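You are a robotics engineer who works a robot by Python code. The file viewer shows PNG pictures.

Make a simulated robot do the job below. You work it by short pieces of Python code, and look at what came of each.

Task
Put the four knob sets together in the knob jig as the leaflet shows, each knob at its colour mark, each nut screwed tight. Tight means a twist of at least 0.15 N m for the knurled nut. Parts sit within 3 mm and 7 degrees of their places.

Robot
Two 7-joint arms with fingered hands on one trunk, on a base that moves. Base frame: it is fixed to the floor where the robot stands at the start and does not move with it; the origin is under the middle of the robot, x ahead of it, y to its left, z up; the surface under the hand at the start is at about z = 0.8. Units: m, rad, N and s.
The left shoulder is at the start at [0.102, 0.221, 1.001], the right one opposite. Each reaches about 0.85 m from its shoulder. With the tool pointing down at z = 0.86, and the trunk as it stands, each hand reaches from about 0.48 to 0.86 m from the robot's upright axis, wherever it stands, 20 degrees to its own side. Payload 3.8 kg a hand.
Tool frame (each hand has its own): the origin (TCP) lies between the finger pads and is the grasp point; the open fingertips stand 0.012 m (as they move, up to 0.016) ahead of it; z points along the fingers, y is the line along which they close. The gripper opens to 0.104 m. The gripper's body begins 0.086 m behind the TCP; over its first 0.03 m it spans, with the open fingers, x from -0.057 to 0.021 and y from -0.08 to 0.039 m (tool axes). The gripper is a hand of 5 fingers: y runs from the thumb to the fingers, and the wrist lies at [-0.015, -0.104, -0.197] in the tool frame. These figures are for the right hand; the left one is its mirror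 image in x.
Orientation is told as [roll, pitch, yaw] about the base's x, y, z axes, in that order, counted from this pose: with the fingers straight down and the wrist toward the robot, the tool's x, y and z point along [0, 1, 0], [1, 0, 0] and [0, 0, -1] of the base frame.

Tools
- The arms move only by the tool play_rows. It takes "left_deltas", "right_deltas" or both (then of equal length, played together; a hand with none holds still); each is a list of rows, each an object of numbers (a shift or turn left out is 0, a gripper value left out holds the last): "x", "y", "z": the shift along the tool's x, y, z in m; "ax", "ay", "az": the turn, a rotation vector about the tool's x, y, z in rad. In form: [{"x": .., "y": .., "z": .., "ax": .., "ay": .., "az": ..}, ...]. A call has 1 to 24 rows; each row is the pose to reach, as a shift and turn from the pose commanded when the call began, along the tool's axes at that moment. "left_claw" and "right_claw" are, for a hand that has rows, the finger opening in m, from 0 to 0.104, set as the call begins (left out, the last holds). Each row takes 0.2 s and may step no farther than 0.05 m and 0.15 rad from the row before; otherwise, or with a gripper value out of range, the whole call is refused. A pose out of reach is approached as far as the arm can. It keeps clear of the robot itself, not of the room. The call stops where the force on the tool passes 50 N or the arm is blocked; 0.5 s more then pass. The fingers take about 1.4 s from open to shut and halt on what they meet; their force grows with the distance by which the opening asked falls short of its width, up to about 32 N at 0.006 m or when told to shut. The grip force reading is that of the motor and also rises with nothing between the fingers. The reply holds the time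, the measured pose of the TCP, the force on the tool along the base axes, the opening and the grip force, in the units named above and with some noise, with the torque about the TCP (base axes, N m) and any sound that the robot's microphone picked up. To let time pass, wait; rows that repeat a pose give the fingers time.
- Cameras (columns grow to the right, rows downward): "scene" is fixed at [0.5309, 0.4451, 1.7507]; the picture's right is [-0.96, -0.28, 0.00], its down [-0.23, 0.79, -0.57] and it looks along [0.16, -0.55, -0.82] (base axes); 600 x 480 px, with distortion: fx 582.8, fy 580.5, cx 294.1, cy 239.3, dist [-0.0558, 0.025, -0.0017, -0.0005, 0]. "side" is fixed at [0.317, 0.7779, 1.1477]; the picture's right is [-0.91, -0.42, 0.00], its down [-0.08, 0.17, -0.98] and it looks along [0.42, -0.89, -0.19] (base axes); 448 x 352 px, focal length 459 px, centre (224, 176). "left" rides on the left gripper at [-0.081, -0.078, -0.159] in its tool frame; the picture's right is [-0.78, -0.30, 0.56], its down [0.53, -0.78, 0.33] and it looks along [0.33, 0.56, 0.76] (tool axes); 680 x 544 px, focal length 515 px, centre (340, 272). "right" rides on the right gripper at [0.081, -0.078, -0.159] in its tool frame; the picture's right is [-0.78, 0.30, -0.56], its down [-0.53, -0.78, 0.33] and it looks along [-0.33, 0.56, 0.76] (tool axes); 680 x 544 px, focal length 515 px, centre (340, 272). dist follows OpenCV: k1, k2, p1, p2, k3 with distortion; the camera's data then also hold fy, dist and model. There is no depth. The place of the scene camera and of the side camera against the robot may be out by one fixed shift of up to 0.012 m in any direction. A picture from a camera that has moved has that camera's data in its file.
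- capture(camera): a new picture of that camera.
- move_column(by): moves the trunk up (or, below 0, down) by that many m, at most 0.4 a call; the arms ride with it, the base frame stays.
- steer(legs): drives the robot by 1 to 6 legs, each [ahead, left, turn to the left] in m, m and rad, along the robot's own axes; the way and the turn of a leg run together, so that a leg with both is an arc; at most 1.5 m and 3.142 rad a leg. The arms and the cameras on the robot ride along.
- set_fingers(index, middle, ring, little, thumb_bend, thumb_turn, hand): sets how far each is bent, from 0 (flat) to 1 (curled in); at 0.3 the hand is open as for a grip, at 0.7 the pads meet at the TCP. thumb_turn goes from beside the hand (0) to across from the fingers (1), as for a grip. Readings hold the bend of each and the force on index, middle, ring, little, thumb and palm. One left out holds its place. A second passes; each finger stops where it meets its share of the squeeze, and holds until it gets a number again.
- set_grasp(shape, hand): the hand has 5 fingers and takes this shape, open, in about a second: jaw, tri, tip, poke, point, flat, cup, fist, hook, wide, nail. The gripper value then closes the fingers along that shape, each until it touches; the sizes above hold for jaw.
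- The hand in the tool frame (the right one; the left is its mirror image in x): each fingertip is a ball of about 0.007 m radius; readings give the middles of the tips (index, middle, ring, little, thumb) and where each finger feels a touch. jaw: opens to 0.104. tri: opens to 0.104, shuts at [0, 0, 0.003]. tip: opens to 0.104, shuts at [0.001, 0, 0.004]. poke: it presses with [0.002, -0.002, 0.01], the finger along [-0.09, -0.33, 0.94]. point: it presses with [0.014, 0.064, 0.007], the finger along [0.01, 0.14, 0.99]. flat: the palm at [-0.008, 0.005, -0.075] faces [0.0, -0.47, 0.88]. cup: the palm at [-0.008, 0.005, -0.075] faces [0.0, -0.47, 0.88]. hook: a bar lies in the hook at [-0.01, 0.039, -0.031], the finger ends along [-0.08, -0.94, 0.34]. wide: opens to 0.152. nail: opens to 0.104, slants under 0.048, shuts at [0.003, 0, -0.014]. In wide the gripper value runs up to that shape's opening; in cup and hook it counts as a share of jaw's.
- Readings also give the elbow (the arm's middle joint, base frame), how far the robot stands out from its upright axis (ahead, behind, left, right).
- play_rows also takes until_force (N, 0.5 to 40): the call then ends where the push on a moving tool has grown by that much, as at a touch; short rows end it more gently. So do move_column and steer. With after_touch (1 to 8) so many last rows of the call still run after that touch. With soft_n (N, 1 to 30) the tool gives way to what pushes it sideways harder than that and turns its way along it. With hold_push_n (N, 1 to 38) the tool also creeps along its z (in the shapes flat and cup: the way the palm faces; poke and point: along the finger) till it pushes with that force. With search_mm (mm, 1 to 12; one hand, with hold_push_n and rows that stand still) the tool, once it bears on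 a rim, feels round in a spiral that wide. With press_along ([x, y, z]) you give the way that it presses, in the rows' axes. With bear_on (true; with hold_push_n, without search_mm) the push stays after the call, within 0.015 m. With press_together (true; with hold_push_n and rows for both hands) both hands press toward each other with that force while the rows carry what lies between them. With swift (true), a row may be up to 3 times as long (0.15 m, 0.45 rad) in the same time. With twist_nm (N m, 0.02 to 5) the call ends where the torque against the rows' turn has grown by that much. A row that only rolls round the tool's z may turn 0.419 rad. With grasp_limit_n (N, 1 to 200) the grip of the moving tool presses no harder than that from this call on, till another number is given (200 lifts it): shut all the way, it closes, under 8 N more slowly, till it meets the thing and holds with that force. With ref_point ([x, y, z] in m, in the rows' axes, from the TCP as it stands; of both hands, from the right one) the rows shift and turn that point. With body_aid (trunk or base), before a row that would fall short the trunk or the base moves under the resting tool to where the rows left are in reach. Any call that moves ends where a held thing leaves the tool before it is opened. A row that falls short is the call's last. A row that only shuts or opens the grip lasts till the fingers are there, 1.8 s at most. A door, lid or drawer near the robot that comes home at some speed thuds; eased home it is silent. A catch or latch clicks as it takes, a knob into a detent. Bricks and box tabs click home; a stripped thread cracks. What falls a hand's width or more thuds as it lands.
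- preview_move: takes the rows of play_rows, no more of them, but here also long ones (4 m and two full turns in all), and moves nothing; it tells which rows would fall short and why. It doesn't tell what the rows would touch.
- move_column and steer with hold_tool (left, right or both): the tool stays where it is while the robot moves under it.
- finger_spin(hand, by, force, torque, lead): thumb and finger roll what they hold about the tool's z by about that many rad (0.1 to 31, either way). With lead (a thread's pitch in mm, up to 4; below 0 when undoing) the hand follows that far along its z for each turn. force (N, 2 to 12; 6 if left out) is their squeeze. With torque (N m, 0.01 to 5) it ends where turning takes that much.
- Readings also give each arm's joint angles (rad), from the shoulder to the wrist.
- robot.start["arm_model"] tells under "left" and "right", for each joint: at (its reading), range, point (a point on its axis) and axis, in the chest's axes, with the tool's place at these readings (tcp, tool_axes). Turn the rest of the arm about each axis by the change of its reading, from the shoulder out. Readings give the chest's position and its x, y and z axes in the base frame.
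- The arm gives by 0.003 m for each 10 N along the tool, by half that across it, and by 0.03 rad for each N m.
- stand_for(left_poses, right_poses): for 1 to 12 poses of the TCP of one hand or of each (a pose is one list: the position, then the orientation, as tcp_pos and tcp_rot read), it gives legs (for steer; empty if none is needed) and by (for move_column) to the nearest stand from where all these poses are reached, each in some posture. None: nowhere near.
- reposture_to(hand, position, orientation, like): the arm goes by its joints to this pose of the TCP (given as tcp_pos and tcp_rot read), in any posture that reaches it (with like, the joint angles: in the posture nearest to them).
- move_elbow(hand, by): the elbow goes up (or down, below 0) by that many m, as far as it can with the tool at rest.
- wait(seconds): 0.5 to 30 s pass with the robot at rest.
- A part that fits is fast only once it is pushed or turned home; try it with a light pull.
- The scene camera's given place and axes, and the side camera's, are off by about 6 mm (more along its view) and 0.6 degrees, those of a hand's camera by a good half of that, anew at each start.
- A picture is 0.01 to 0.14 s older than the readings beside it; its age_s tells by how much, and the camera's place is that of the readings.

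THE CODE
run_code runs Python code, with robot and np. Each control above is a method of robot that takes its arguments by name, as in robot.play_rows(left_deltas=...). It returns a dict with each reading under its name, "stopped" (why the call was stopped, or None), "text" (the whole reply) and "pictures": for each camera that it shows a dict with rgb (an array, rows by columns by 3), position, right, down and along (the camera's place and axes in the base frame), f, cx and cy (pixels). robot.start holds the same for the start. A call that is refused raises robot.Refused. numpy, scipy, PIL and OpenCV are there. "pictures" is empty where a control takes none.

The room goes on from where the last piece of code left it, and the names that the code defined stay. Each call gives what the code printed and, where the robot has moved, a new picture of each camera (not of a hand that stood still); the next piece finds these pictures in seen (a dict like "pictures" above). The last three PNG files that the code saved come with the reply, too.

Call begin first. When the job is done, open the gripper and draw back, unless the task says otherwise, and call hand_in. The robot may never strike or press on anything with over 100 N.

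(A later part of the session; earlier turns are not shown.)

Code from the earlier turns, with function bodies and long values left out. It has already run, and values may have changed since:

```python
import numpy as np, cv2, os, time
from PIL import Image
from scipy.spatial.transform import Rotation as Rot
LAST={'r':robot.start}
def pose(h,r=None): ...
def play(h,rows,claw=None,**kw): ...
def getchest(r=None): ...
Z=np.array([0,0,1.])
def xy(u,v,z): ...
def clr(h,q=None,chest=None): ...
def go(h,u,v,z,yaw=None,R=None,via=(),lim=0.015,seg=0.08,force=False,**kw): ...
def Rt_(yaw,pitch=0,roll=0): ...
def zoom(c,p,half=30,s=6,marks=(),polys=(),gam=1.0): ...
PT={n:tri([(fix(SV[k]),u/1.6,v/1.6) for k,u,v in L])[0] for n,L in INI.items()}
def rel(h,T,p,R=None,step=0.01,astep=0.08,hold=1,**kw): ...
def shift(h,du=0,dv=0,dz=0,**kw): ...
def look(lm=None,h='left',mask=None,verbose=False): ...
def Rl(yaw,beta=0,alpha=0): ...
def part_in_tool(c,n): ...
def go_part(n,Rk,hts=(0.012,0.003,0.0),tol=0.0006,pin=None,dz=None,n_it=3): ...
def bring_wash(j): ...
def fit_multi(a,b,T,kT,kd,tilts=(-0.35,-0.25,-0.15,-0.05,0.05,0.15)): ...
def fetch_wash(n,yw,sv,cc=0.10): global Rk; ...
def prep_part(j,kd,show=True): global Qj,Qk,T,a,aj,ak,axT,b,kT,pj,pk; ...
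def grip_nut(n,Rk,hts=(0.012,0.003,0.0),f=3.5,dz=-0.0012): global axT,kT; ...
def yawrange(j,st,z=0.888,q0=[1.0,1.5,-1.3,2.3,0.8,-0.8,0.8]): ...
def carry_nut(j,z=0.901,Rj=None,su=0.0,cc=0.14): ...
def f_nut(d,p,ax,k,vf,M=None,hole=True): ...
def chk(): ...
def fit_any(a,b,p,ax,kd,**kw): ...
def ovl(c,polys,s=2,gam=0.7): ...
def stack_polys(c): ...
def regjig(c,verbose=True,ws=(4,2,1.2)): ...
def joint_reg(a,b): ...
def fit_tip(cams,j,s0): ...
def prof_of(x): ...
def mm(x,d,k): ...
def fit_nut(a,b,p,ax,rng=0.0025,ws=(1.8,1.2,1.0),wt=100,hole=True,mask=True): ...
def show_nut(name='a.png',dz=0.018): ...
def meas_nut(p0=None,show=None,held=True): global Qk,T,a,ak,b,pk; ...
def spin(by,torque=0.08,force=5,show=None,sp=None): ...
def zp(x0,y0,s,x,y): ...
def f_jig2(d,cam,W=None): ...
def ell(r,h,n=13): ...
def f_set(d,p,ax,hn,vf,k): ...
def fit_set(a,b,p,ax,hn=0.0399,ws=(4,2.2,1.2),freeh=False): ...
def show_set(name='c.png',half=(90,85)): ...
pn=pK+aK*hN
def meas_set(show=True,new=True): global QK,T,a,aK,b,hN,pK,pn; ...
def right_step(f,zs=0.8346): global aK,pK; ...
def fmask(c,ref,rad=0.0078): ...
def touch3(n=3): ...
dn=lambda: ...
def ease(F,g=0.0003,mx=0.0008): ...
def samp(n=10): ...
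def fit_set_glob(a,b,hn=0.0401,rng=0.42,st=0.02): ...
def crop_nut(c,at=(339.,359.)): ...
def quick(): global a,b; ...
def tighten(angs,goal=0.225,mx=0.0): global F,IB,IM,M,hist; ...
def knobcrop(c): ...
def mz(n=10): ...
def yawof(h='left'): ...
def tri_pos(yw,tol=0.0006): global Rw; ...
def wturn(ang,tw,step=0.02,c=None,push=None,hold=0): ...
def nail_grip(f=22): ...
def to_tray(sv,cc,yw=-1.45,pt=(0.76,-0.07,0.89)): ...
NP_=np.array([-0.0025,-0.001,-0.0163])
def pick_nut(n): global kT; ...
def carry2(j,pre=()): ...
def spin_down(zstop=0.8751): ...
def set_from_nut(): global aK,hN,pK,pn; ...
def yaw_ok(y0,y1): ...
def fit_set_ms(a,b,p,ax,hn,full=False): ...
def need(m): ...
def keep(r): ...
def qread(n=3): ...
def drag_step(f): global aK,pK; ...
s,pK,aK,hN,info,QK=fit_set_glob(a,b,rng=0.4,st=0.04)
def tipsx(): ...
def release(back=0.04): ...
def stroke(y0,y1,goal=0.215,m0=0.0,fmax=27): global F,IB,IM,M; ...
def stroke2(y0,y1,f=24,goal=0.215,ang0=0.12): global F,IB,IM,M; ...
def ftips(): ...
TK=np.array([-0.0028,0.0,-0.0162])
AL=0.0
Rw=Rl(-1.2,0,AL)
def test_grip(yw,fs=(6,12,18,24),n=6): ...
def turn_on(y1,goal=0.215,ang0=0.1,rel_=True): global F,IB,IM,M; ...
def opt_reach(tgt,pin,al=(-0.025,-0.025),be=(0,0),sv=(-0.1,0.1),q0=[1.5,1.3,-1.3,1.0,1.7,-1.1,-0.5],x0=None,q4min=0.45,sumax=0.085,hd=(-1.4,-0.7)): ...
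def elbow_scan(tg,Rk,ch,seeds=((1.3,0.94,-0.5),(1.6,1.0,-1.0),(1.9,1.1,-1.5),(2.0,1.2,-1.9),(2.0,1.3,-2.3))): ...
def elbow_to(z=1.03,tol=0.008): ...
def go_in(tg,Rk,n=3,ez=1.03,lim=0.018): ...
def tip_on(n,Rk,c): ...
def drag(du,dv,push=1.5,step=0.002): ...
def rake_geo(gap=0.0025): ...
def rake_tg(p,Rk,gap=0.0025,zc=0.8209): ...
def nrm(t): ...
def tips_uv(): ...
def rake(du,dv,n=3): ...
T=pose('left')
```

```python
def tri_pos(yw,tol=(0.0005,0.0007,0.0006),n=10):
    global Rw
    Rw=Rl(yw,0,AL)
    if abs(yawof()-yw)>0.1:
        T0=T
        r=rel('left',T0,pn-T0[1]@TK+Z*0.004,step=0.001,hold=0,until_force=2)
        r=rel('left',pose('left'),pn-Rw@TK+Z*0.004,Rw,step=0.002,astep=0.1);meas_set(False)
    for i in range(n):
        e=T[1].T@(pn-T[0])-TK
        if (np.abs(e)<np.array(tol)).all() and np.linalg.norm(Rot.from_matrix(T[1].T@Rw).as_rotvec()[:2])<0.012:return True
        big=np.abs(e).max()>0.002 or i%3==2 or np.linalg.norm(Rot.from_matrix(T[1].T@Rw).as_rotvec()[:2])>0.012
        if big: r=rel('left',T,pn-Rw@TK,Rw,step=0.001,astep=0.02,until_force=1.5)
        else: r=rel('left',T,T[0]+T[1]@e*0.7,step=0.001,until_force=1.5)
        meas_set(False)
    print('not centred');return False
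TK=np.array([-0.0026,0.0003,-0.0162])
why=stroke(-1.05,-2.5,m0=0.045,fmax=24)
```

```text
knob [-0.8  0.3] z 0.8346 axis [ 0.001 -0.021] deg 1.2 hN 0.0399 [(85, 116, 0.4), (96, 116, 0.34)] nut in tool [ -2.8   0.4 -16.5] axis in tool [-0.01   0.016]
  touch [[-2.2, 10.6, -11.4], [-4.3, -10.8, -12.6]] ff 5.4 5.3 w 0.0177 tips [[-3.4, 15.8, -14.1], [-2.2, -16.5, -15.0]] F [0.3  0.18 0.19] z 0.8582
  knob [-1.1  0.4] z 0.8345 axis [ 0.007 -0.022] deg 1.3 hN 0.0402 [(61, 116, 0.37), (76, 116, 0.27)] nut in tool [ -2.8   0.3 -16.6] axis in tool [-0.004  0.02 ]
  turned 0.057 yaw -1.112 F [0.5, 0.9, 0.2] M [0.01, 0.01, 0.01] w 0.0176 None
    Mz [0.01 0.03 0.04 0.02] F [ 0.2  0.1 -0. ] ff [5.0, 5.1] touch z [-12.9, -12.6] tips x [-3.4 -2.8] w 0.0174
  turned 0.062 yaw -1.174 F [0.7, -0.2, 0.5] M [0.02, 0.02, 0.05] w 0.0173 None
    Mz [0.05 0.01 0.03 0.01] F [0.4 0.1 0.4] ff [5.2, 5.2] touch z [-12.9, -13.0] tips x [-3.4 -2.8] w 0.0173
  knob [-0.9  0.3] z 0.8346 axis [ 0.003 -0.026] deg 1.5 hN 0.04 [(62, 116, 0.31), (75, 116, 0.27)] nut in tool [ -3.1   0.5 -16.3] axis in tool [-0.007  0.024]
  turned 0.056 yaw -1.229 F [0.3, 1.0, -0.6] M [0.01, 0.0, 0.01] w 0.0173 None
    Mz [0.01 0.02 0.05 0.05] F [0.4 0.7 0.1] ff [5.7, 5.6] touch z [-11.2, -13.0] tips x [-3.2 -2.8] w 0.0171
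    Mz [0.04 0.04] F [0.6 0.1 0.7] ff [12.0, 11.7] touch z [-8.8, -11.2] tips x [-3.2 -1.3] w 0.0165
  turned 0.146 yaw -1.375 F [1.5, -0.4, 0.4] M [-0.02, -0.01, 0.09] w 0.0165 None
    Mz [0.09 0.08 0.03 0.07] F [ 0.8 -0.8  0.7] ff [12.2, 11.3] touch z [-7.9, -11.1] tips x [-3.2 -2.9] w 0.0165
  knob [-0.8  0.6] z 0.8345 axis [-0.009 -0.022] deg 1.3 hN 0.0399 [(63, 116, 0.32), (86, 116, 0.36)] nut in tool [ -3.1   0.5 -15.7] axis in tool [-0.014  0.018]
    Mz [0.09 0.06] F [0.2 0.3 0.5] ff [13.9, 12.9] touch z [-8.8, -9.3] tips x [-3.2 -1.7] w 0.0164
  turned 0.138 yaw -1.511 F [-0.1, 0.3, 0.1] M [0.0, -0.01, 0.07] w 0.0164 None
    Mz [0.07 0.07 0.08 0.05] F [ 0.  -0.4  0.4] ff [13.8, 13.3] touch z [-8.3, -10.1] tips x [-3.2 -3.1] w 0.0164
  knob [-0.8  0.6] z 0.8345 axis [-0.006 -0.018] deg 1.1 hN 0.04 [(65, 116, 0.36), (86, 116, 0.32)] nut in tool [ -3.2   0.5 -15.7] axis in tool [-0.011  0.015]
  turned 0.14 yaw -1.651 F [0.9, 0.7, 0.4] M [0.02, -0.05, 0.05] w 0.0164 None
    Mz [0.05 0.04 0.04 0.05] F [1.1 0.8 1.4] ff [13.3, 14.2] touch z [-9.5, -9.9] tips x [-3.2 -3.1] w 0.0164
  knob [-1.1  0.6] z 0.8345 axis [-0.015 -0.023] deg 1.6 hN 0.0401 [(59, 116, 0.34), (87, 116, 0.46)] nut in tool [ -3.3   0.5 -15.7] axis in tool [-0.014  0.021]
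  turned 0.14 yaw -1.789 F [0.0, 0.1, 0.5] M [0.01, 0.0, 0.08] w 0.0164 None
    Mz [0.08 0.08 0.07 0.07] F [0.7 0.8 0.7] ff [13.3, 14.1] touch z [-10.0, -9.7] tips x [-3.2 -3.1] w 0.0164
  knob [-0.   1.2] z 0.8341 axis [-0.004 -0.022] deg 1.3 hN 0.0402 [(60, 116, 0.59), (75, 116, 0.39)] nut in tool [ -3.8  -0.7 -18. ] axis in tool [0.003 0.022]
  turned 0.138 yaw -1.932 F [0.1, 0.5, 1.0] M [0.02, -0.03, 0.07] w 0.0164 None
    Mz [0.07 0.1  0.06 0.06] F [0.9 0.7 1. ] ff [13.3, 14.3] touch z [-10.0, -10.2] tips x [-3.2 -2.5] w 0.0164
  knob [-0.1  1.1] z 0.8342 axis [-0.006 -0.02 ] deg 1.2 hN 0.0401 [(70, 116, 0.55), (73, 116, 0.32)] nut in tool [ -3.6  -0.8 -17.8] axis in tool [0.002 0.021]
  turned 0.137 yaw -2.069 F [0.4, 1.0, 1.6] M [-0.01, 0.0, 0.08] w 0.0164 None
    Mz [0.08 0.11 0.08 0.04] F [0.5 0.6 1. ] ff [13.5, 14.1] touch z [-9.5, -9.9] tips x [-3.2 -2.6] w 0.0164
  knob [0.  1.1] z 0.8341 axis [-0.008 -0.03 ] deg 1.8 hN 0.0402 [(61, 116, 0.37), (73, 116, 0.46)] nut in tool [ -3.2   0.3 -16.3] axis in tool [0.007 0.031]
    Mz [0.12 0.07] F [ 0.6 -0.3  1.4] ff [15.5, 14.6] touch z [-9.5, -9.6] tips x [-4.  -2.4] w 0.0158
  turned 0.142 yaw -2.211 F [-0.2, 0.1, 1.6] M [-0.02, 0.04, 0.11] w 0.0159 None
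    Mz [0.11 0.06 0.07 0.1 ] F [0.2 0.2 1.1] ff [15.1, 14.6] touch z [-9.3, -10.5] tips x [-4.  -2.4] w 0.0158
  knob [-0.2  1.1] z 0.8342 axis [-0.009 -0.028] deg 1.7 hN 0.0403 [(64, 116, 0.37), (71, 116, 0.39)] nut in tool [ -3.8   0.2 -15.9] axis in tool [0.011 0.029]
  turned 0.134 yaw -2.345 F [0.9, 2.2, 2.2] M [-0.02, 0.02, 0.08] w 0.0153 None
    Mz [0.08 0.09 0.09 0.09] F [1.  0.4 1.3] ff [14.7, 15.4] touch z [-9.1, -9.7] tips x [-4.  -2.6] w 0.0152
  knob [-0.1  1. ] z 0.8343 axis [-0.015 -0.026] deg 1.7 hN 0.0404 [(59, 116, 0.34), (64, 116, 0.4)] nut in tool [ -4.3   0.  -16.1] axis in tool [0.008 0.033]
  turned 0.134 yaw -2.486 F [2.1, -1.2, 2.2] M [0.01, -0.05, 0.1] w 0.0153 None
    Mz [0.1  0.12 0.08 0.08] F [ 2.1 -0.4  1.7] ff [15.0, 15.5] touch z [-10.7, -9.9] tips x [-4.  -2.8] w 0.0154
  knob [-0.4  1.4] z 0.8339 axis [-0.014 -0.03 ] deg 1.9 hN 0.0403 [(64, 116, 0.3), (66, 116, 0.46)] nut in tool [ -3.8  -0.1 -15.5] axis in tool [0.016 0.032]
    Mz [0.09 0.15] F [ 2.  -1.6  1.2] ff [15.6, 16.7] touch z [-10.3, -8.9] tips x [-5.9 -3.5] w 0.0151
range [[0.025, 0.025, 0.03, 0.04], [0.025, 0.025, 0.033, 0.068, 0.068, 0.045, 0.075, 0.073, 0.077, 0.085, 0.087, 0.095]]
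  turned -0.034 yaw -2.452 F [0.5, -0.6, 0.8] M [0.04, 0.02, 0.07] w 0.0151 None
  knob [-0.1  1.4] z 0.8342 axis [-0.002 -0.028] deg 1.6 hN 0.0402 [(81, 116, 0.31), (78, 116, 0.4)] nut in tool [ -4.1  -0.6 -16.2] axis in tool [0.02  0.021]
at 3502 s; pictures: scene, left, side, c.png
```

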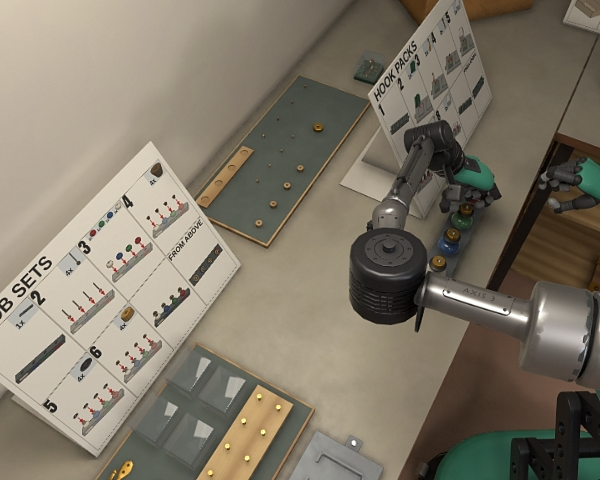

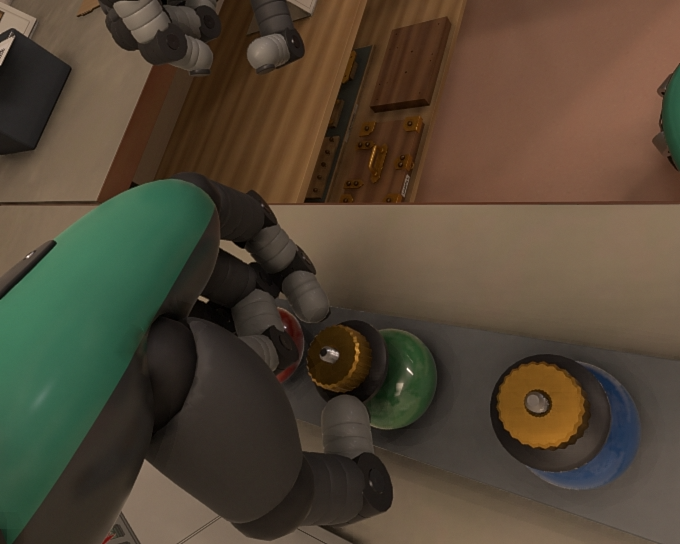

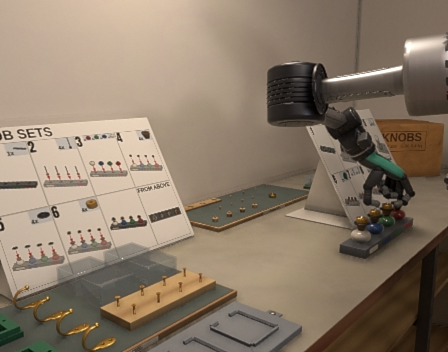

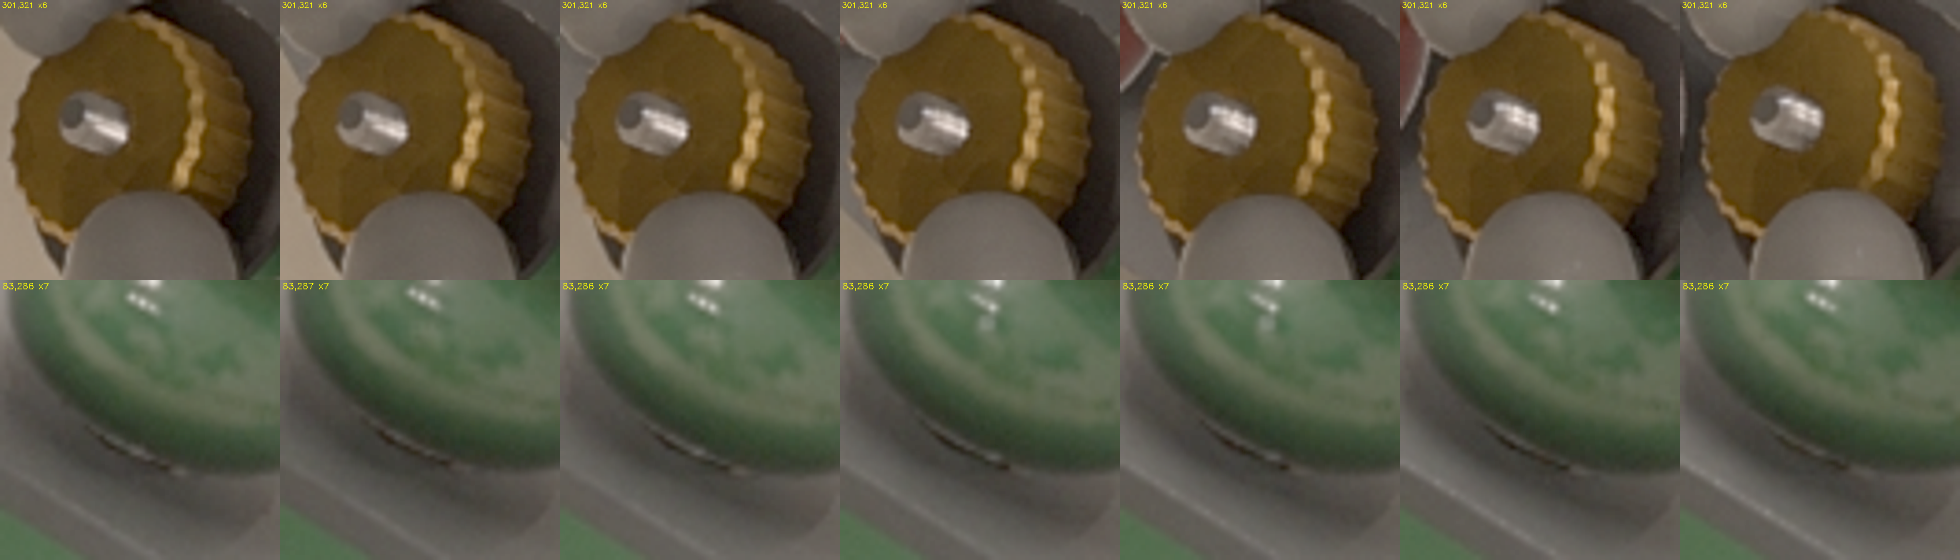

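```python
why=stroke(-0.9,-2.5,m0=0.095,fmax=24)
```

```text
knob [-1.   0.6] z 0.8342 axis [ 0.013 -0.013] deg 1.0 hN 0.0401 [(81, 116, 0.52), (109, 116, 0.4)] nut in tool [ -3.2   0.5 -12.7] axis in tool [0.002 0.018]
  knob [-0.9  0.3] z 0.8343 axis [ 0.007 -0.014] deg 0.9 hN 0.04 [(79, 116, 0.4), (105, 116, 0.37)] nut in tool [ -3.2  -0.4 -16.5] axis in tool [-0.003  0.016]
  knob [-1.   0.5] z 0.8345 axis [ 0.003 -0.019] deg 1.1 hN 0.0398 [(85, 116, 0.4), (99, 116, 0.4)] nut in tool [ -2.5   0.4 -17. ] axis in tool [-0.009  0.018]
  knob [-1.   0.4] z 0.8346 axis [ 0.003 -0.023] deg 1.3 hN 0.0398 [(89, 116, 0.43), (102, 116, 0.36)] nut in tool [ -2.7   0.5 -16.3] axis in tool [-0.012  0.021]
  touch [[-2.3, 10.1, -10.3], [-4.0, -11.5, -13.3]] ff 7.9 7.6 w 0.0161 tips [[-2.9, 14.7, -12.7], [-3.3, -17.0, -15.0]] F [ 0.35 -0.48  1.06] z 0.859
  knob [-1.4  0.5] z 0.8345 axis [-0.004 -0.033] deg 1.9 hN 0.04 [(66, 116, 0.35), (76, 116, 0.41)] nut in tool [ -3.5  -0.  -15.9] axis in tool [-0.024  0.024]
  turned 0.061 yaw -0.965 F [0.9, -0.5, 1.0] M [0.01, -0.03, 0.0] w 0.0161 None
    Mz [ 0.    0.02 -0.01 -0.03] F [ 0.5 -0.2  1. ] ff [7.9, 7.4] touch z [-10.5, -13.3] tips x [-2.9 -3.3] w 0.0161
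  turned 0.058 yaw -1.023 F [1.7, -0.2, 2.1] M [0.0, -0.01, 0.04] w 0.016 None
    Mz [0.04 0.02 0.03 0.01] F [0.4 0.2 1.2] ff [7.6, 7.2] touch z [-11.1, -13.3] tips x [-2.9 -3.3] w 0.016
  knob [-0.9  0.4] z 0.8345 axis [-0.008 -0.029] deg 1.7 hN 0.0401 [(69, 116, 0.31), (77, 116, 0.42)] nut in tool [ -3.4   0.3 -15.6] axis in tool [-0.021  0.021]
  turned 0.061 yaw -1.084 F [-0.3, -0.3, 0.2] M [0.01, -0.02, 0.03] w 0.0159 None
    Mz [0.03 0.04 0.06 0.04] F [ 0.4 -0.3  0.4] ff [6.8, 6.6] touch z [-10.9, -14.2] tips x [-4.4 -3.3] w 0.0155
    Mz [0.11 0.05] F [ 1.  -1.2  2.4] ff [18.6, 17.8] touch z [-7.8, -10.2] tips x [-6.2 -3.3] w 0.0139
  turned 0.137 yaw -1.219 F [2.5, -0.3, 1.0] M [-0.04, 0.0, 0.12] w 0.0137 None
    Mz [0.12 0.1  0.09 0.11] F [1.8 0.1 1.4] ff [18.3, 18.5] touch z [-9.1, -10.7] tips x [-6.2 -5.6] w 0.0137
  knob [-1.2  0.2] z 0.8346 axis [-0.037 -0.033] deg 2.9 hN 0.0398 [(64, 116, 0.3), (77, 116, 0.36)] nut in tool [ -5.8  -0.3 -14.8] axis in tool [-0.044  0.02 ]
  knob [-1.3  0.7] z 0.8346 axis [-0.026 -0.021] deg 1.9 hN 0.0398 [(64, 116, 0.34), (79, 116, 0.36)] nut in tool [ -4.8  -0.1 -14.8] axis in tool [-0.03   0.014]
  turned 0.144 yaw -1.365 F [0.1, -0.3, 0.7] M [0.03, 0.02, 0.12] w 0.0137 None
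    Mz [0.12 0.08 0.08 0.09] F [-0.  -0.5  0.6] ff [18.7, 18.7] touch z [-8.4, -10.1] tips x [-2.3 -5. ] w 0.0137
  knob [-1.1  0.9] z 0.8342 axis [-0.013 -0.007] deg 0.8 hN 0.0401 [(68, 116, 0.43), (86, 116, 0.37)] nut in tool [ -4.7  -0.1 -15. ] axis in tool [-0.016  0.001]
  turned 0.138 yaw -1.503 F [0.8, 0.0, 0.8] M [0.06, 0.0, 0.12] w 0.0137 None
    Mz [0.12 0.14 0.12 0.11] F [0.6 0.2 1.1] ff [19.6, 20.3] touch z [-9.1, -9.1] tips x [-2.3 -5. ] w 0.0137
  knob [-1.   0.9] z 0.8346 axis [-0.02 -0.01] deg 1.3 hN 0.04 [(66, 116, 0.46), (82, 116, 0.37)] nut in tool [ -4.2  -0.  -14.9] axis in tool [-0.021  0.004]
    Mz [0.11 0.1 ] F [ 0.2 -0.4  0.8] ff [22.0, 22.2] touch z [-9.3, -8.9] tips x [-2.3 -4.2] w 0.0132
  turned 0.14 yaw -1.642 F [-2.5, 0.7, 1.0] M [0.04, 0.01, 0.12] w 0.0132 None
    Mz [0.12 0.13 0.15 0.12] F [-1.3 -0.1  1. ] ff [21.9, 20.6] touch z [-6.8, -10.1] tips x [-4.1 -4.2] w 0.0131
  knob [-0.6  0.9] z 0.8345 axis [-0.006 -0.015] deg 0.9 hN 0.0399 [(65, 116, 0.34), (82, 116, 0.36)] nut in tool [ -4.1  -0.  -14.7] axis in tool [-0.003  0.013]
  turned 0.142 yaw -1.782 F [-1.3, 0.6, 0.9] M [0.02, 0.0, 0.16] w 0.0131 None
    Mz [0.16 0.14 0.14 0.1 ] F [-0.7  0.2  1. ] ff [21.7, 21.1] touch z [-7.6, -9.4] tips x [-4.1 -4.2] w 0.0131
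  knob [-0.6  0.8] z 0.8345 axis [-0.013 -0.017] deg 1.2 hN 0.0401 [(61, 116, 0.32), (81, 116, 0.41)] nut in tool [ -4.1  -0.1 -14.8] axis in tool [-0.007  0.017]
  turned 0.142 yaw -1.924 F [-2.1, -2.3, 1.6] M [-0.02, 0.03, 0.14] w 0.0131 None
    Mz [0.14 0.15 0.14 0.15] F [-1.  -1.4  1.4] ff [22.1, 20.8] touch z [-8.2, -10.0] tips x [-4.1 -3.8] w 0.0131
  knob [0.4 0.9] z 0.8342 axis [-0.012 -0.02 ] deg 1.3 hN 0.0399 [(63, 116, 0.37), (81, 116, 0.49)] nut in tool [ -4.2  -0.2 -15.2] axis in tool [-0.004  0.02 ]
  turned 0.135 yaw -2.058 F [-0.4, -1.1, 0.5] M [0.01, 0.03, 0.19] w 0.013 None
    Mz [0.19 0.15 0.15 0.17] F [-0.1 -2.2  0.8] ff [22.2, 20.2] touch z [-8.4, -9.7] tips x [-4.1 -2.9] w 0.0135
  knob [0.2 1.4] z 0.8342 axis [-0.016 -0.02 ] deg 1.5 hN 0.04 [(62, 116, 0.41), (71, 116, 0.36)] nut in tool [ -4.5  -0.5 -15.9] axis in tool [-0.005  0.023]
  turned 0.138 yaw -2.196 F [-1.0, -0.6, 1.4] M [0.0, 0.0, 0.14] w 0.0135 None
    Mz [0.14 0.18 0.13 0.17] F [-0.6 -0.4  1.5] ff [22.0, 21.2] touch z [-9.7, -9.7] tips x [-4.1 -3.3] w 0.0135
  knob [0.1 1. ] z 0.8342 axis [-0.019 -0.024] deg 1.8 hN 0.0402 [(60, 116, 0.35), (70, 116, 0.37)] nut in tool [ -4.4  -0.1 -15.3] axis in tool [-0.004  0.029]
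  turned 0.145 yaw -2.343 F [-1.3, 0.8, 0.9] M [-0.04, 0.0, 0.19] w 0.0132 None
    Mz [0.19 0.19 0.18 0.15] F [-0.8  0.1  1.1] ff [22.1, 21.2] touch z [-8.8, -10.1] tips x [-4.1 -2.1] w 0.0132
  knob [0.3 1. ] z 0.8343 axis [-0.023 -0.019] deg 1.7 hN 0.0404 [(63, 116, 0.3), (68, 116, 0.52)] nut in tool [ -4.5  -0.1 -15.4] axis in tool [-0.004  0.029]
  turned 0.137 yaw -2.48 F [-0.5, -0.6, 2.8] M [0.01, -0.01, 0.23] w 0.0132 None
    Mz [0.23 0.21 0.22 0.14] F [-0.6 -0.3  2.8] ff [22.7, 21.8] touch z [-8.4, -9.1] tips x [-4.1 -3.7] w 0.0132
  knob [0.4 1.1] z 0.8343 axis [-0.024 -0.019] deg 1.8 hN 0.0403 [(63, 116, 0.3), (67, 116, 0.37)] nut in tool [ -4.4   0.  -15.2] axis in tool [0.004 0.028]
range [[0.025, 0.025, 0.033, 0.068, 0.068, 0.045, 0.075, 0.073, 0.077, 0.085, 0.087, 0.095], [-0.005, 0.025, 0.043, 0.105, 0.092, 0.122, 0.13, 0.135, 0.145, 0.165, 0.155, 0.178, 0.2]]
  turned -0.038 yaw -2.442 F [-0.2, -1.2, 1.6] M [0.0, 0.02, 0.12] w 0.0132 None
  knob [0.2 1. ] z 0.8341 axis [-0.012 -0.015] deg 1.1 hN 0.0402 [(77, 116, 0.36), (85, 116, 0.38)] nut in tool [ -4.3  -0.1 -15.6] axis in tool [0.005 0.018]
at 3547 s; pictures: scene, side, c.png
```

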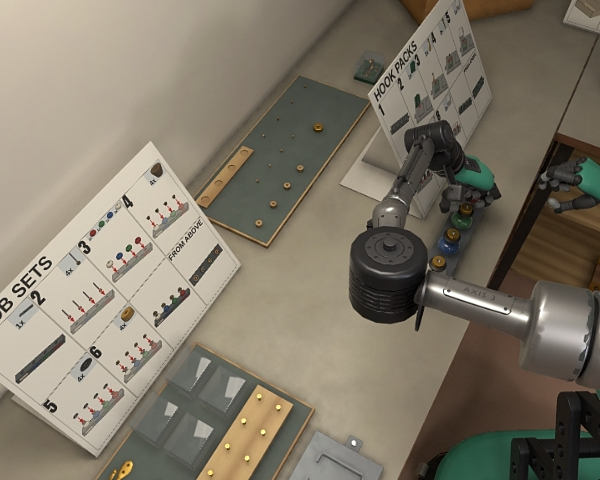

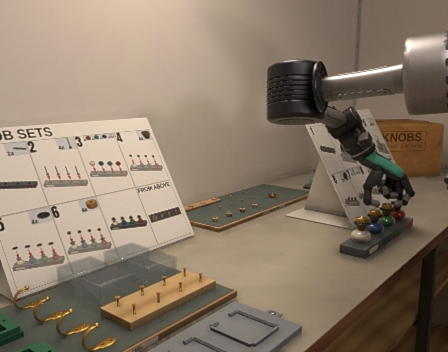

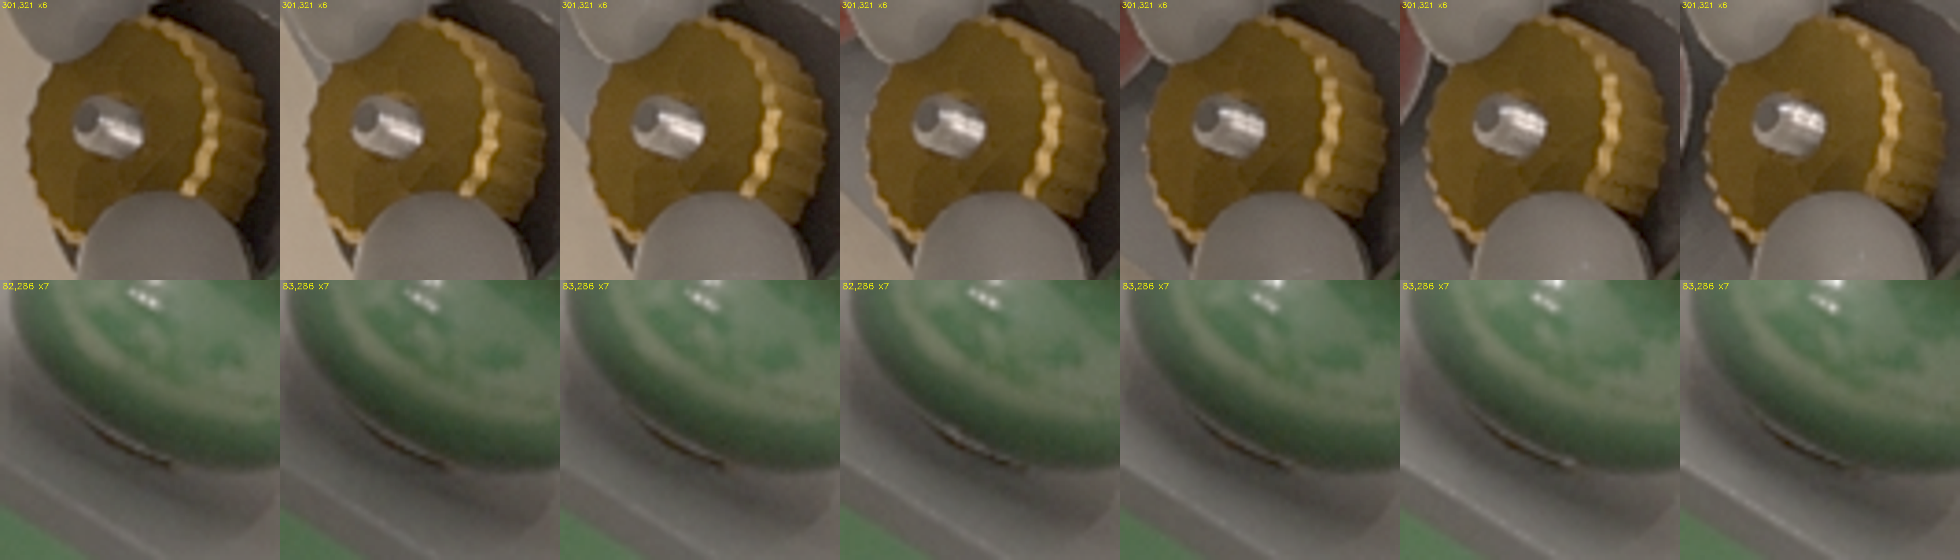

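```python
test_grip(-1.1,n=2)
x_=tipsx()
if x_.min()>-0.0068 and np.hypot(*aK[:2])<0.05: why=turn_on(-2.3,goal=0.225,ang0=0.12)
else: release(0)
```

```text
knob [-0.6  0.2] z 0.8344 axis [-0.004 -0.011] deg 0.7 hN 0.0399 [(70, 116, 0.38), (102, 116, 0.31)] nut in tool [ -4.1   0.8 -13.2] axis in tool [-0.011  0.007]
  knob [-0.7  0.5] z 0.8345 axis [-0.004 -0.023] deg 1.3 hN 0.0397 [(87, 116, 0.45), (97, 116, 0.35)] nut in tool [ -1.6   0.6 -14.5] axis in tool [-0.015  0.016]
  knob [-0.7  0.5] z 0.8345 axis [-0.005 -0.026] deg 1.5 hN 0.0398 [(88, 116, 0.37), (99, 116, 0.31)] nut in tool [ -3.    0.6 -16.1] axis in tool [-0.017  0.018]
   6 [[-2.8, 14.9, -13.1], [-3.0, -17.2, -14.8]] [-0.01, -0.01, 0.01] [-0.2, -0.7, 0.7] 0.0162
   12 [[-2.4, 15.0, -13.6], [-3.0, -15.8, -14.9]] [0.04, 0.01, 0.02] [0.5, -0.2, 1.3] 0.0159
   18 [[-4.5, 14.9, -13.4], [-3.0, -15.8, -14.9]] [-0.02, -0.02, 0.05] [1.9, -0.8, 0.8] 0.0147
   24 [[-4.5, 14.9, -13.4], [-3.0, -15.8, -14.9]] [-0.02, -0.03, 0.05] [0.5, -1.3, 1.8] 0.0149
   .. [[-4.5, 14.9, -13.4], [-3.0, -15.8, -14.9]] [0.01, -0.04, 0.05] [1.3, -1.1, 1.0] [21.1, 20.4]
   .. [[-4.5, 14.9, -13.4], [-3.0, -15.8, -14.9]] [-0.03, 0.0, 0.05] [1.4, 0.0, 0.8] [21.1, 20.3]
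  touch [[-2.9, 10.0, -9.7], [-0.8, -11.2, -10.0]] ff 21.1 20.3 w 0.0149 tips [[-4.5, 14.9, -13.4], [-3.0, -15.8, -14.9]] F [ 0.84 -0.72  1.58] z 0.8593
  knob [-0.9  0.6] z 0.8344 axis [-0.009 -0.023] deg 1.4 hN 0.0399 [(66, 116, 0.32), (86, 116, 0.36)] nut in tool [ -3.7   0.7 -15.3] axis in tool [-0.018  0.016]
  turned 0.113 yaw -1.219 F [2.6, -0.1, 2.8] M [-0.03, 0.01, 0.16] w 0.015 None
    Mz [0.16 0.12 0.1  0.13] F [1.9 0.1 3. ] ff [21.4, 21.5] touch z [-8.1, -10.5] tips x [-4.5 -4.3] w 0.015
  knob [-0.9  0.2] z 0.8344 axis [-0.023 -0.028] deg 2.1 hN 0.0397 [(70, 116, 0.25), (82, 116, 0.42)] nut in tool [ -4.1   0.7 -15.4] axis in tool [-0.031  0.016]
  knob [-0.9  0.4] z 0.8346 axis [-0.027 -0.023] deg 2.0 hN 0.0398 [(69, 116, 0.3), (80, 116, 0.36)] nut in tool [ -4.2   0.6 -15.5] axis in tool [-0.033  0.011]
  turned 0.117 yaw -1.338 F [1.4, -0.4, 3.0] M [0.01, 0.02, 0.17] w 0.015 None
    Mz [0.17 0.16 0.16 0.15] F [ 1.1 -0.4  3.4] ff [22.5, 21.4] touch z [-9.2, -8.6] tips x [-4.5 -3.7] w 0.015
  knob [-0.7  0.7] z 0.8344 axis [-0.007 -0.025] deg 1.5 hN 0.0399 [(71, 116, 0.36), (88, 116, 0.43)] nut in tool [ -4.3   0.8 -15.3] axis in tool [-0.013  0.023]
  turned 0.12 yaw -1.458 F [-0.4, 0.3, 3.1] M [0.04, 0.02, 0.21] w 0.015 None
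    Mz [0.21 0.17 0.16 0.17] F [-0.2 -0.1  3.1] ff [22.4, 21.8] touch z [-8.8, -9.3] tips x [-4.5 -5. ] w 0.015
  knob [-0.4  0.6] z 0.8345 axis [-0.017 -0.022] deg 1.6 hN 0.0396 [(66, 116, 0.4), (76, 116, 0.35)] nut in tool [ -4.6   0.7 -15.1] axis in tool [-0.02   0.022]
  turned 0.116 yaw -1.576 F [2.0, -1.2, 2.2] M [0.04, -0.01, 0.25] w 0.0149 None
    Mz [0.25 0.16 0.21 0.27] F [ 2.4 -1.1  1.5] ff [22.3, 20.7] touch z [-9.1, -10.5] tips x [-4.3 -4.4] w 0.015
  knob [1.  0.3] z 0.8341 axis [-0.016 -0.019] deg 1.4 hN 0.0399 [(65, 116, 0.36), (79, 116, 0.36)] nut in tool [ -4.    0.8 -15.3] axis in tool [-0.014  0.018]
  turned 0.122 yaw -1.698 F [1.1, -1.6, 1.2] M [-0.01, -0.02, 0.22] w 0.0149 None
    Mz [0.22 0.26 0.23 0.21] F [ 0.2 -2.   0.7] ff [22.8, 19.8] touch z [-9.1, -10.1] tips x [-4.3 -3.6] w 0.0149
  knob [1.  0.4] z 0.8342 axis [-0.018 -0.02 ] deg 1.6 hN 0.0397 [(67, 116, 0.35), (73, 116, 0.45)] nut in tool [ -4.1   0.7 -15.4] axis in tool [-0.014  0.022]
tight [0.128, 0.16, 0.178, 0.223, 0.23]
  turned -0.033 yaw -1.663 F [1.0, -2.6, 0.8] M [0.03, -0.01, 0.12] w 0.0149 None
  knob [0.3 0.5] z 0.8343 axis [-0.014 -0.021] deg 1.4 hN 0.0397 [(87, 116, 0.35), (98, 116, 0.35)] nut in tool [ -3.4   1.3 -15.4] axis in tool [-0.011  0.021]
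at 3575 s; pictures: scene, left, side, c.png
```

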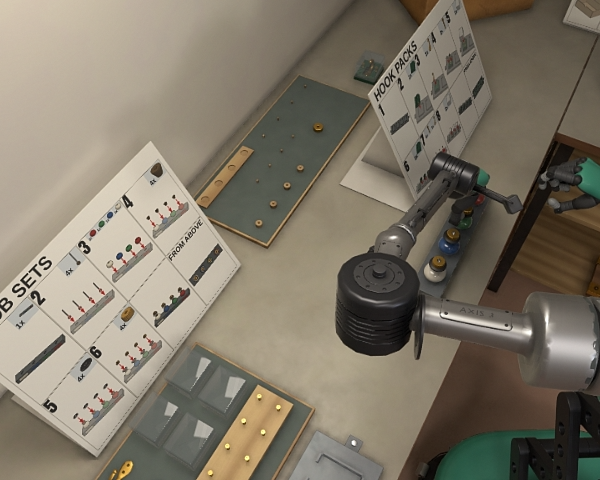

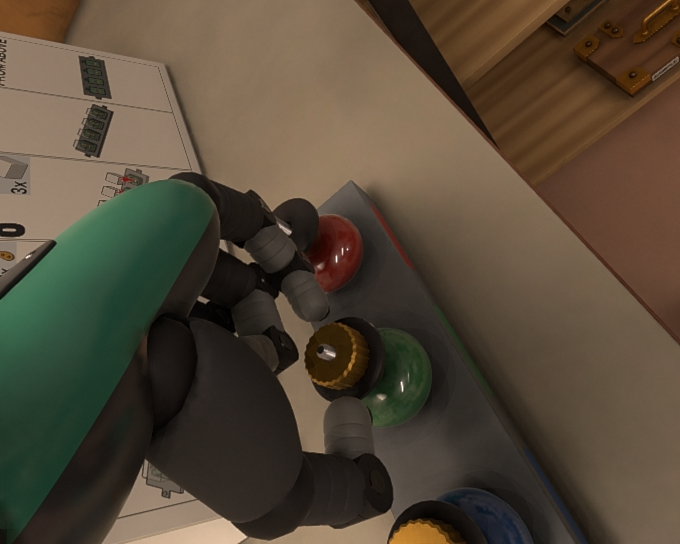

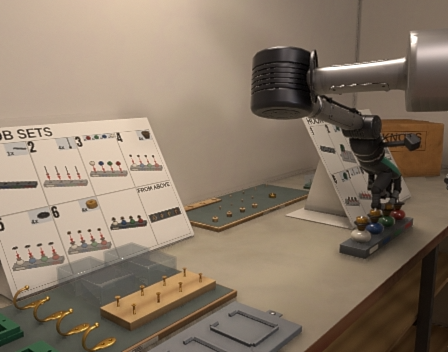

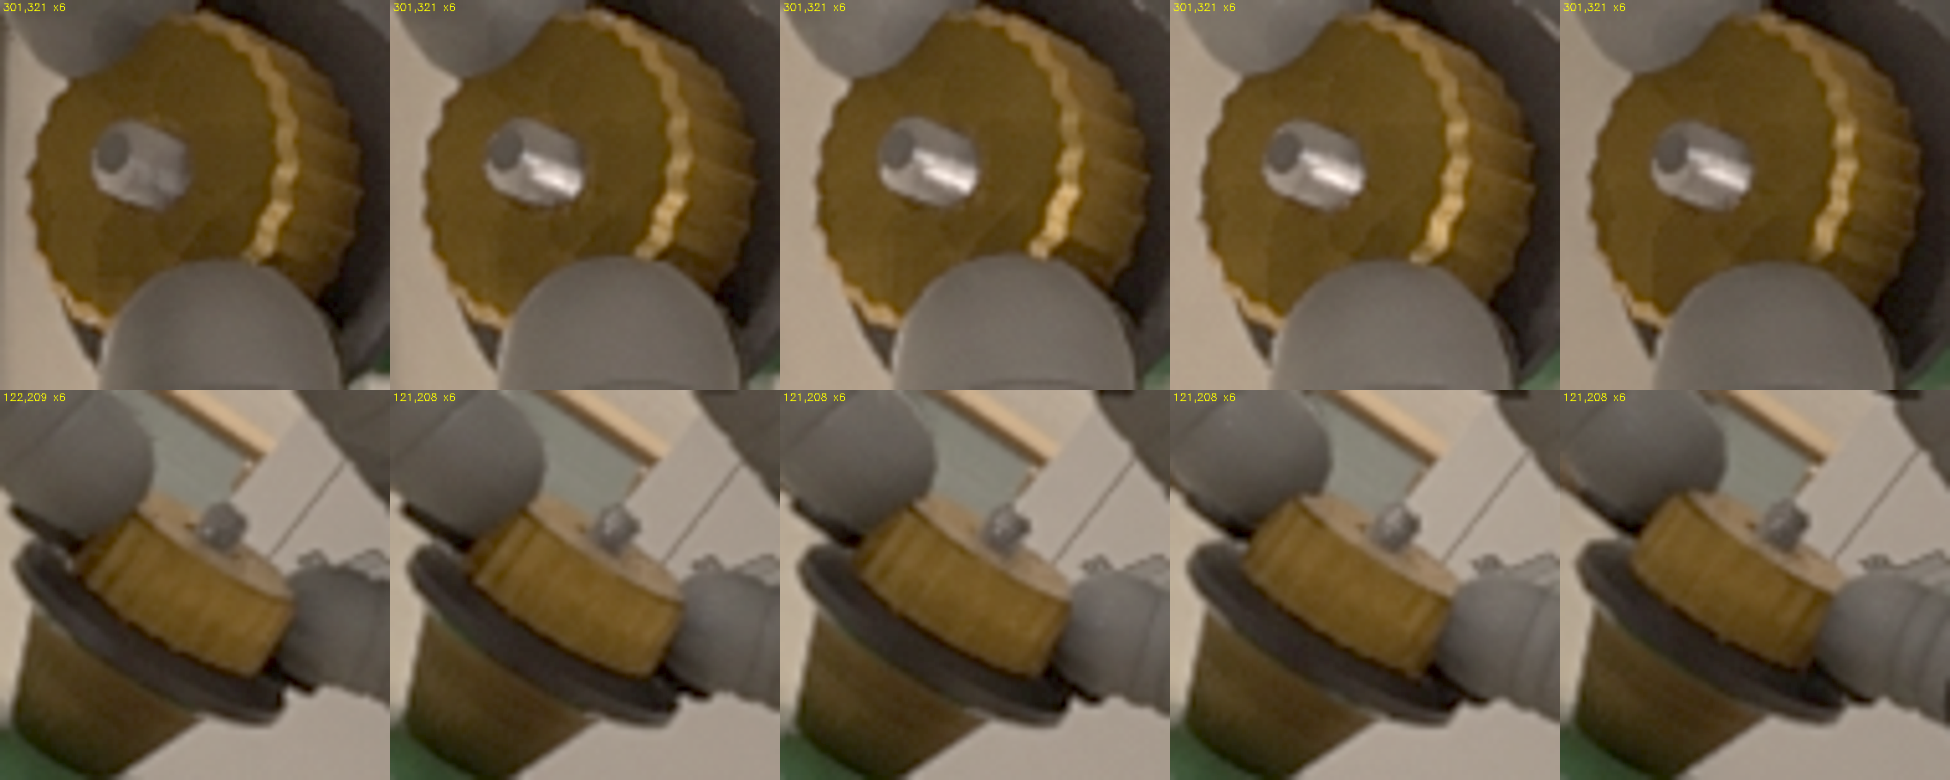

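```python
r=shift('left',dz=0.012,step=0.002,until_force=2);print(r['stopped'])
r=go('left',0.476,-0.19,0.915,R=Rl(-1.5))
r=go('right',0.26,-0.22,0.96,R=Rt_(0.15,-0.85))
to_tray(-0.04,0.04)
r=keep(robot.set_grasp(shape='nail',hand='left'));r=play('left',[{}]*6,claw=0.033,grasp_limit_n=12);r=play('left',[{}]*2,grasp_limit_n=5);print(r['left_fingertips'],r['left_width'])
for yw in (-1.5,-1.6,-1.7):
    Rk=Rl(yw,0,-0.025);elbow_scan(PT['n4']-Rk@NP_,Rk,getchest(),seeds=((1.9,1.1,-1.5),))
```

```text
None
left at [ 0.4763 -0.1902  0.9145] -1.495 {'hook': (0.084, 'lit'), 'knob': (0.362, 'elbow'), 'wall': (0.45, 'elbow'), 'table': (0.183, 'wrist')} q [1.52, 1.445, -1.534, 2.094, 1.326, -0.831, 0.262]
right at [ 0.2608 -0.2207  0.959 ] 0.155 {'hook': (0.309, 'tip'), 'knob': (0.622, 'tip'), 'wall': (0.732, 'tip'), 'table': (0.317, 'wrist')} q [0.625, 0.841, -0.981, 2.232, 1.147, -0.223, -0.267]
left at [ 0.6206 -0.039   0.9212] -1.456 {'hook': (0.092, 'idx'), 'knob': (0.228, 'palm'), 'wall': (0.327, 'wrist'), 'table': (0.218, 'wrist')} q [1.548, 1.81, -1.573, 1.847, 1.876, -0.841, -0.525]
col 0.11 None
left at [ 0.7614 -0.0702  0.8896] -1.447 {'hook': (0.087, 'idx'), 'knob': (0.114, 'wrist'), 'wall': (0.188, 'lit'), 'table': (0.183, 'wrist')} q [1.578, 1.431, -1.534, 1.126, 2.091, -0.997, -0.894]
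stand [ 0.0787 -0.0429 -1.0339] None [0.436, 0.365, 0.681, 0.488] None
col 0.04 None
{'hook': (0.086, 'idx'), 'knob': (0.115, 'wrist'), 'wall': (0.19, 'lit'), 'table': (0.154, 'upper')} [1.67, 2.042, -1.384, 1.721, 2.103, -1.127, -0.824] [ 0.341 -0.339  0.96 ]
[[-0.0013, 0.0247, -0.0139], [0.0088, -0.0034, -0.0472], [0.025, -0.0075, -0.0552], [0.0358, -0.0077, -0.0623], [-0.0018, -0.0238, -0.016]] 0.0335
    [ 1.66  1.21 -1.5   0.95  2.08 -1.   -0.91] elbow [0.605 0.025 1.033] 0.0 {'hook': (0.038, 'cam'), 'knob': (0.181, 'fore'), 'wall': (0.096, 'wrist'), 'table': (0.096, 'wrist')}
    [ 1.66  1.17 -1.48  0.85  2.13 -1.09 -1.05] elbow [0.605 0.011 1.031] 0.0 {'hook': (0.046, 'cam'), 'knob': (0.184, 'fore'), 'wall': (0.087, 'wrist'), 'table': (0.095, 'wrist')}
    [ 1.66  1.1  -1.46  0.74  2.17 -1.18 -1.19] elbow [ 0.605 -0.007  1.029] 0.0 {'hook': (0.056, 'cam'), 'knob': (0.189, 'fore'), 'wall': (0.077, 'wrist'), 'table': (0.094, 'wrist')}
at 3595 s; pictures: scene, right, left, side
```

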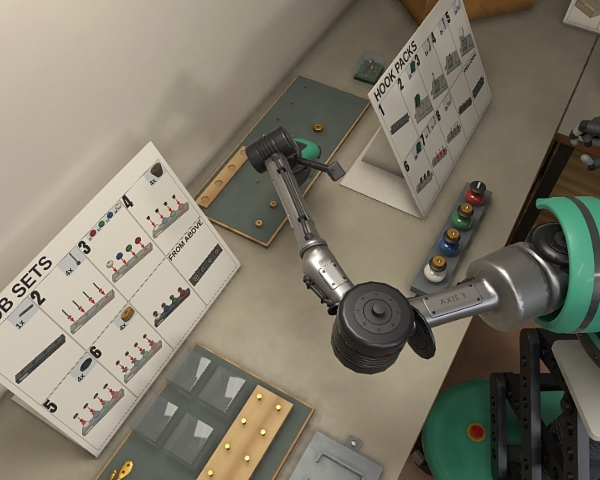

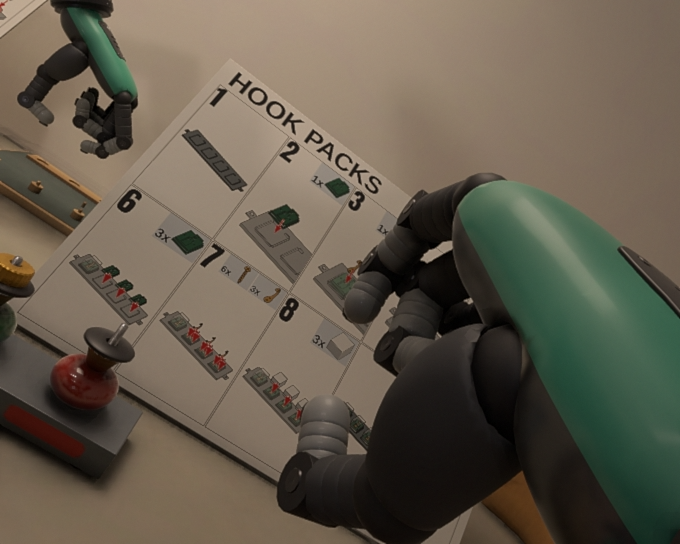

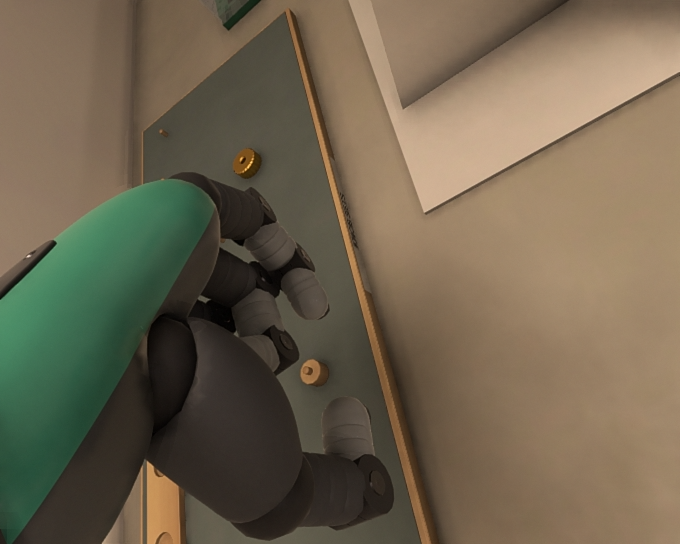

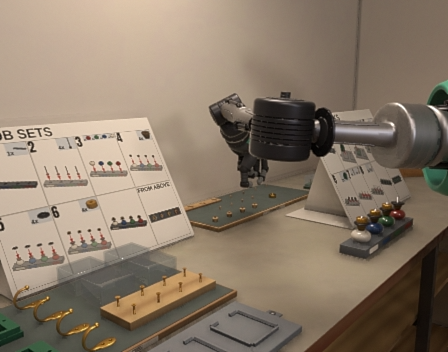

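```python
Rk=Rl(-1.63,0,-0.025)
r=go('left',0.85,-0.15,0.87,R=Rl(-1.5,0,-0.025));elbow_to(1.035)
go_in(xy(0.851,-0.275,0.838),Rk,3,ez=1.03)
c=look();k,p=part_in_tool(c,'n4');PT['n4']=p
ok,c,p=go_part('n4',Rk,hts=(0.016,0.004),pin=NP_+np.array([-0.0005,0,0]),dz=0.0012);print(ok,LAST['r']['left_joint angles'],clr('left'))
Image.fromarray(zoom(c,p,half=80,s=5,gam=0.7)).save('a.png')
```

```text
left at [ 0.8494 -0.1511  0.8711] -1.498 {'hook': (0.095, 'cam'), 'knob': (0.094, 'wrist'), 'wall': (0.101, 'lit'), 'table': (0.137, 'elbow')} q [1.635, 1.597, -1.344, 1.208, 2.093, -1.178, -0.951]
  elbow 1.054 -> 1.0563 None [1.644, 1.602, -1.342, 1.213, 2.089, -1.18, -0.948] {'hook': (0.095, 'cam'), 'knob': (0.094, 'wrist'), 'wall': (0.1, 'lit'), 'table': (0.134, 'elbow')}
left at [ 0.8493 -0.192   0.8577] -1.543 {'hook': (0.069, 'cam'), 'knob': (0.129, 'wrist'), 'wall': (0.095, 'wrist'), 'table': (0.128, 'elbow')} q [1.63, 1.491, -1.333, 1.147, 2.073, -1.173, -0.958]
  elbow 1.048 -> 1.0337 None [1.18, 1.471, -0.817, 1.15, 2.0, -1.206, -0.937] {'hook': (0.069, 'cam'), 'knob': (0.129, 'wrist'), 'wall': (0.095, 'wrist'), 'table': (0.118, 'elbow')}
left at [ 0.8502 -0.2331  0.8482] -1.589 {'hook': (0.052, 'cam'), 'knob': (0.151, 'fore'), 'wall': (0.088, 'wrist'), 'table': (0.098, 'elbow')} q [1.255, 1.314, -0.803, 1.044, 1.88, -1.26, -0.946]
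  elbow 1.017 -> 1.0209 None [1.316, 1.326, -0.897, 1.044, 1.915, -1.241, -0.953] {'hook': (0.051, 'cam'), 'knob': (0.152, 'fore'), 'wall': (0.088, 'wrist'), 'table': (0.103, 'elbow')}
left at [ 0.8536 -0.2744  0.8372] -1.63 {'hook': (0.05, 'cam'), 'knob': (0.175, 'fore'), 'wall': (0.082, 'wrist'), 'table': (0.091, 'elbow')} q [1.396, 1.162, -0.897, 0.892, 1.817, -1.281, -0.993]
  elbow 1.009 -> 1.0286 None [1.641, 1.213, -1.319, 0.899, 2.028, -1.197, -1.023] {'hook': (0.05, 'cam'), 'knob': (0.177, 'fore'), 'wall': (0.082, 'wrist'), 'table': (0.11, 'upper')}
  part in tool [-2.3 16.  14.6] [(42, 60, 0.34)] tcp z 0.8361 moved [ 0.4 -0.5]
  part in tool [-2.2 16.  14.6] [(43, 60, 0.28)] tcp z 0.8361 moved [-0.  -0.1]
  part in tool [-3.4 -1.6  0.1] [(45, 60, 0.42)] tcp z 0.8221 moved [-0.   0.1]
no landmarks
  part in tool [ -3.   -0.7 -11. ] [(41, 60, 0.43)] tcp z 0.8114 moved [0.2 0.6]
no landmarks
  part in tool [ -2.5  -1.1 -15.2] [(43, 60, 0.63)] tcp z 0.8079 moved [0.9 0.4]
True [1.583, 1.145, -1.307, 0.833, 2.039, -1.152, -1.054] {'hook': (0.049, 'cam'), 'knob': (0.183, 'fore'), 'wall': (0.083, 'wrist'), 'table': (0.096, 'wrist')}
at 3610 s; pictures: scene, left, side, a.png
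```

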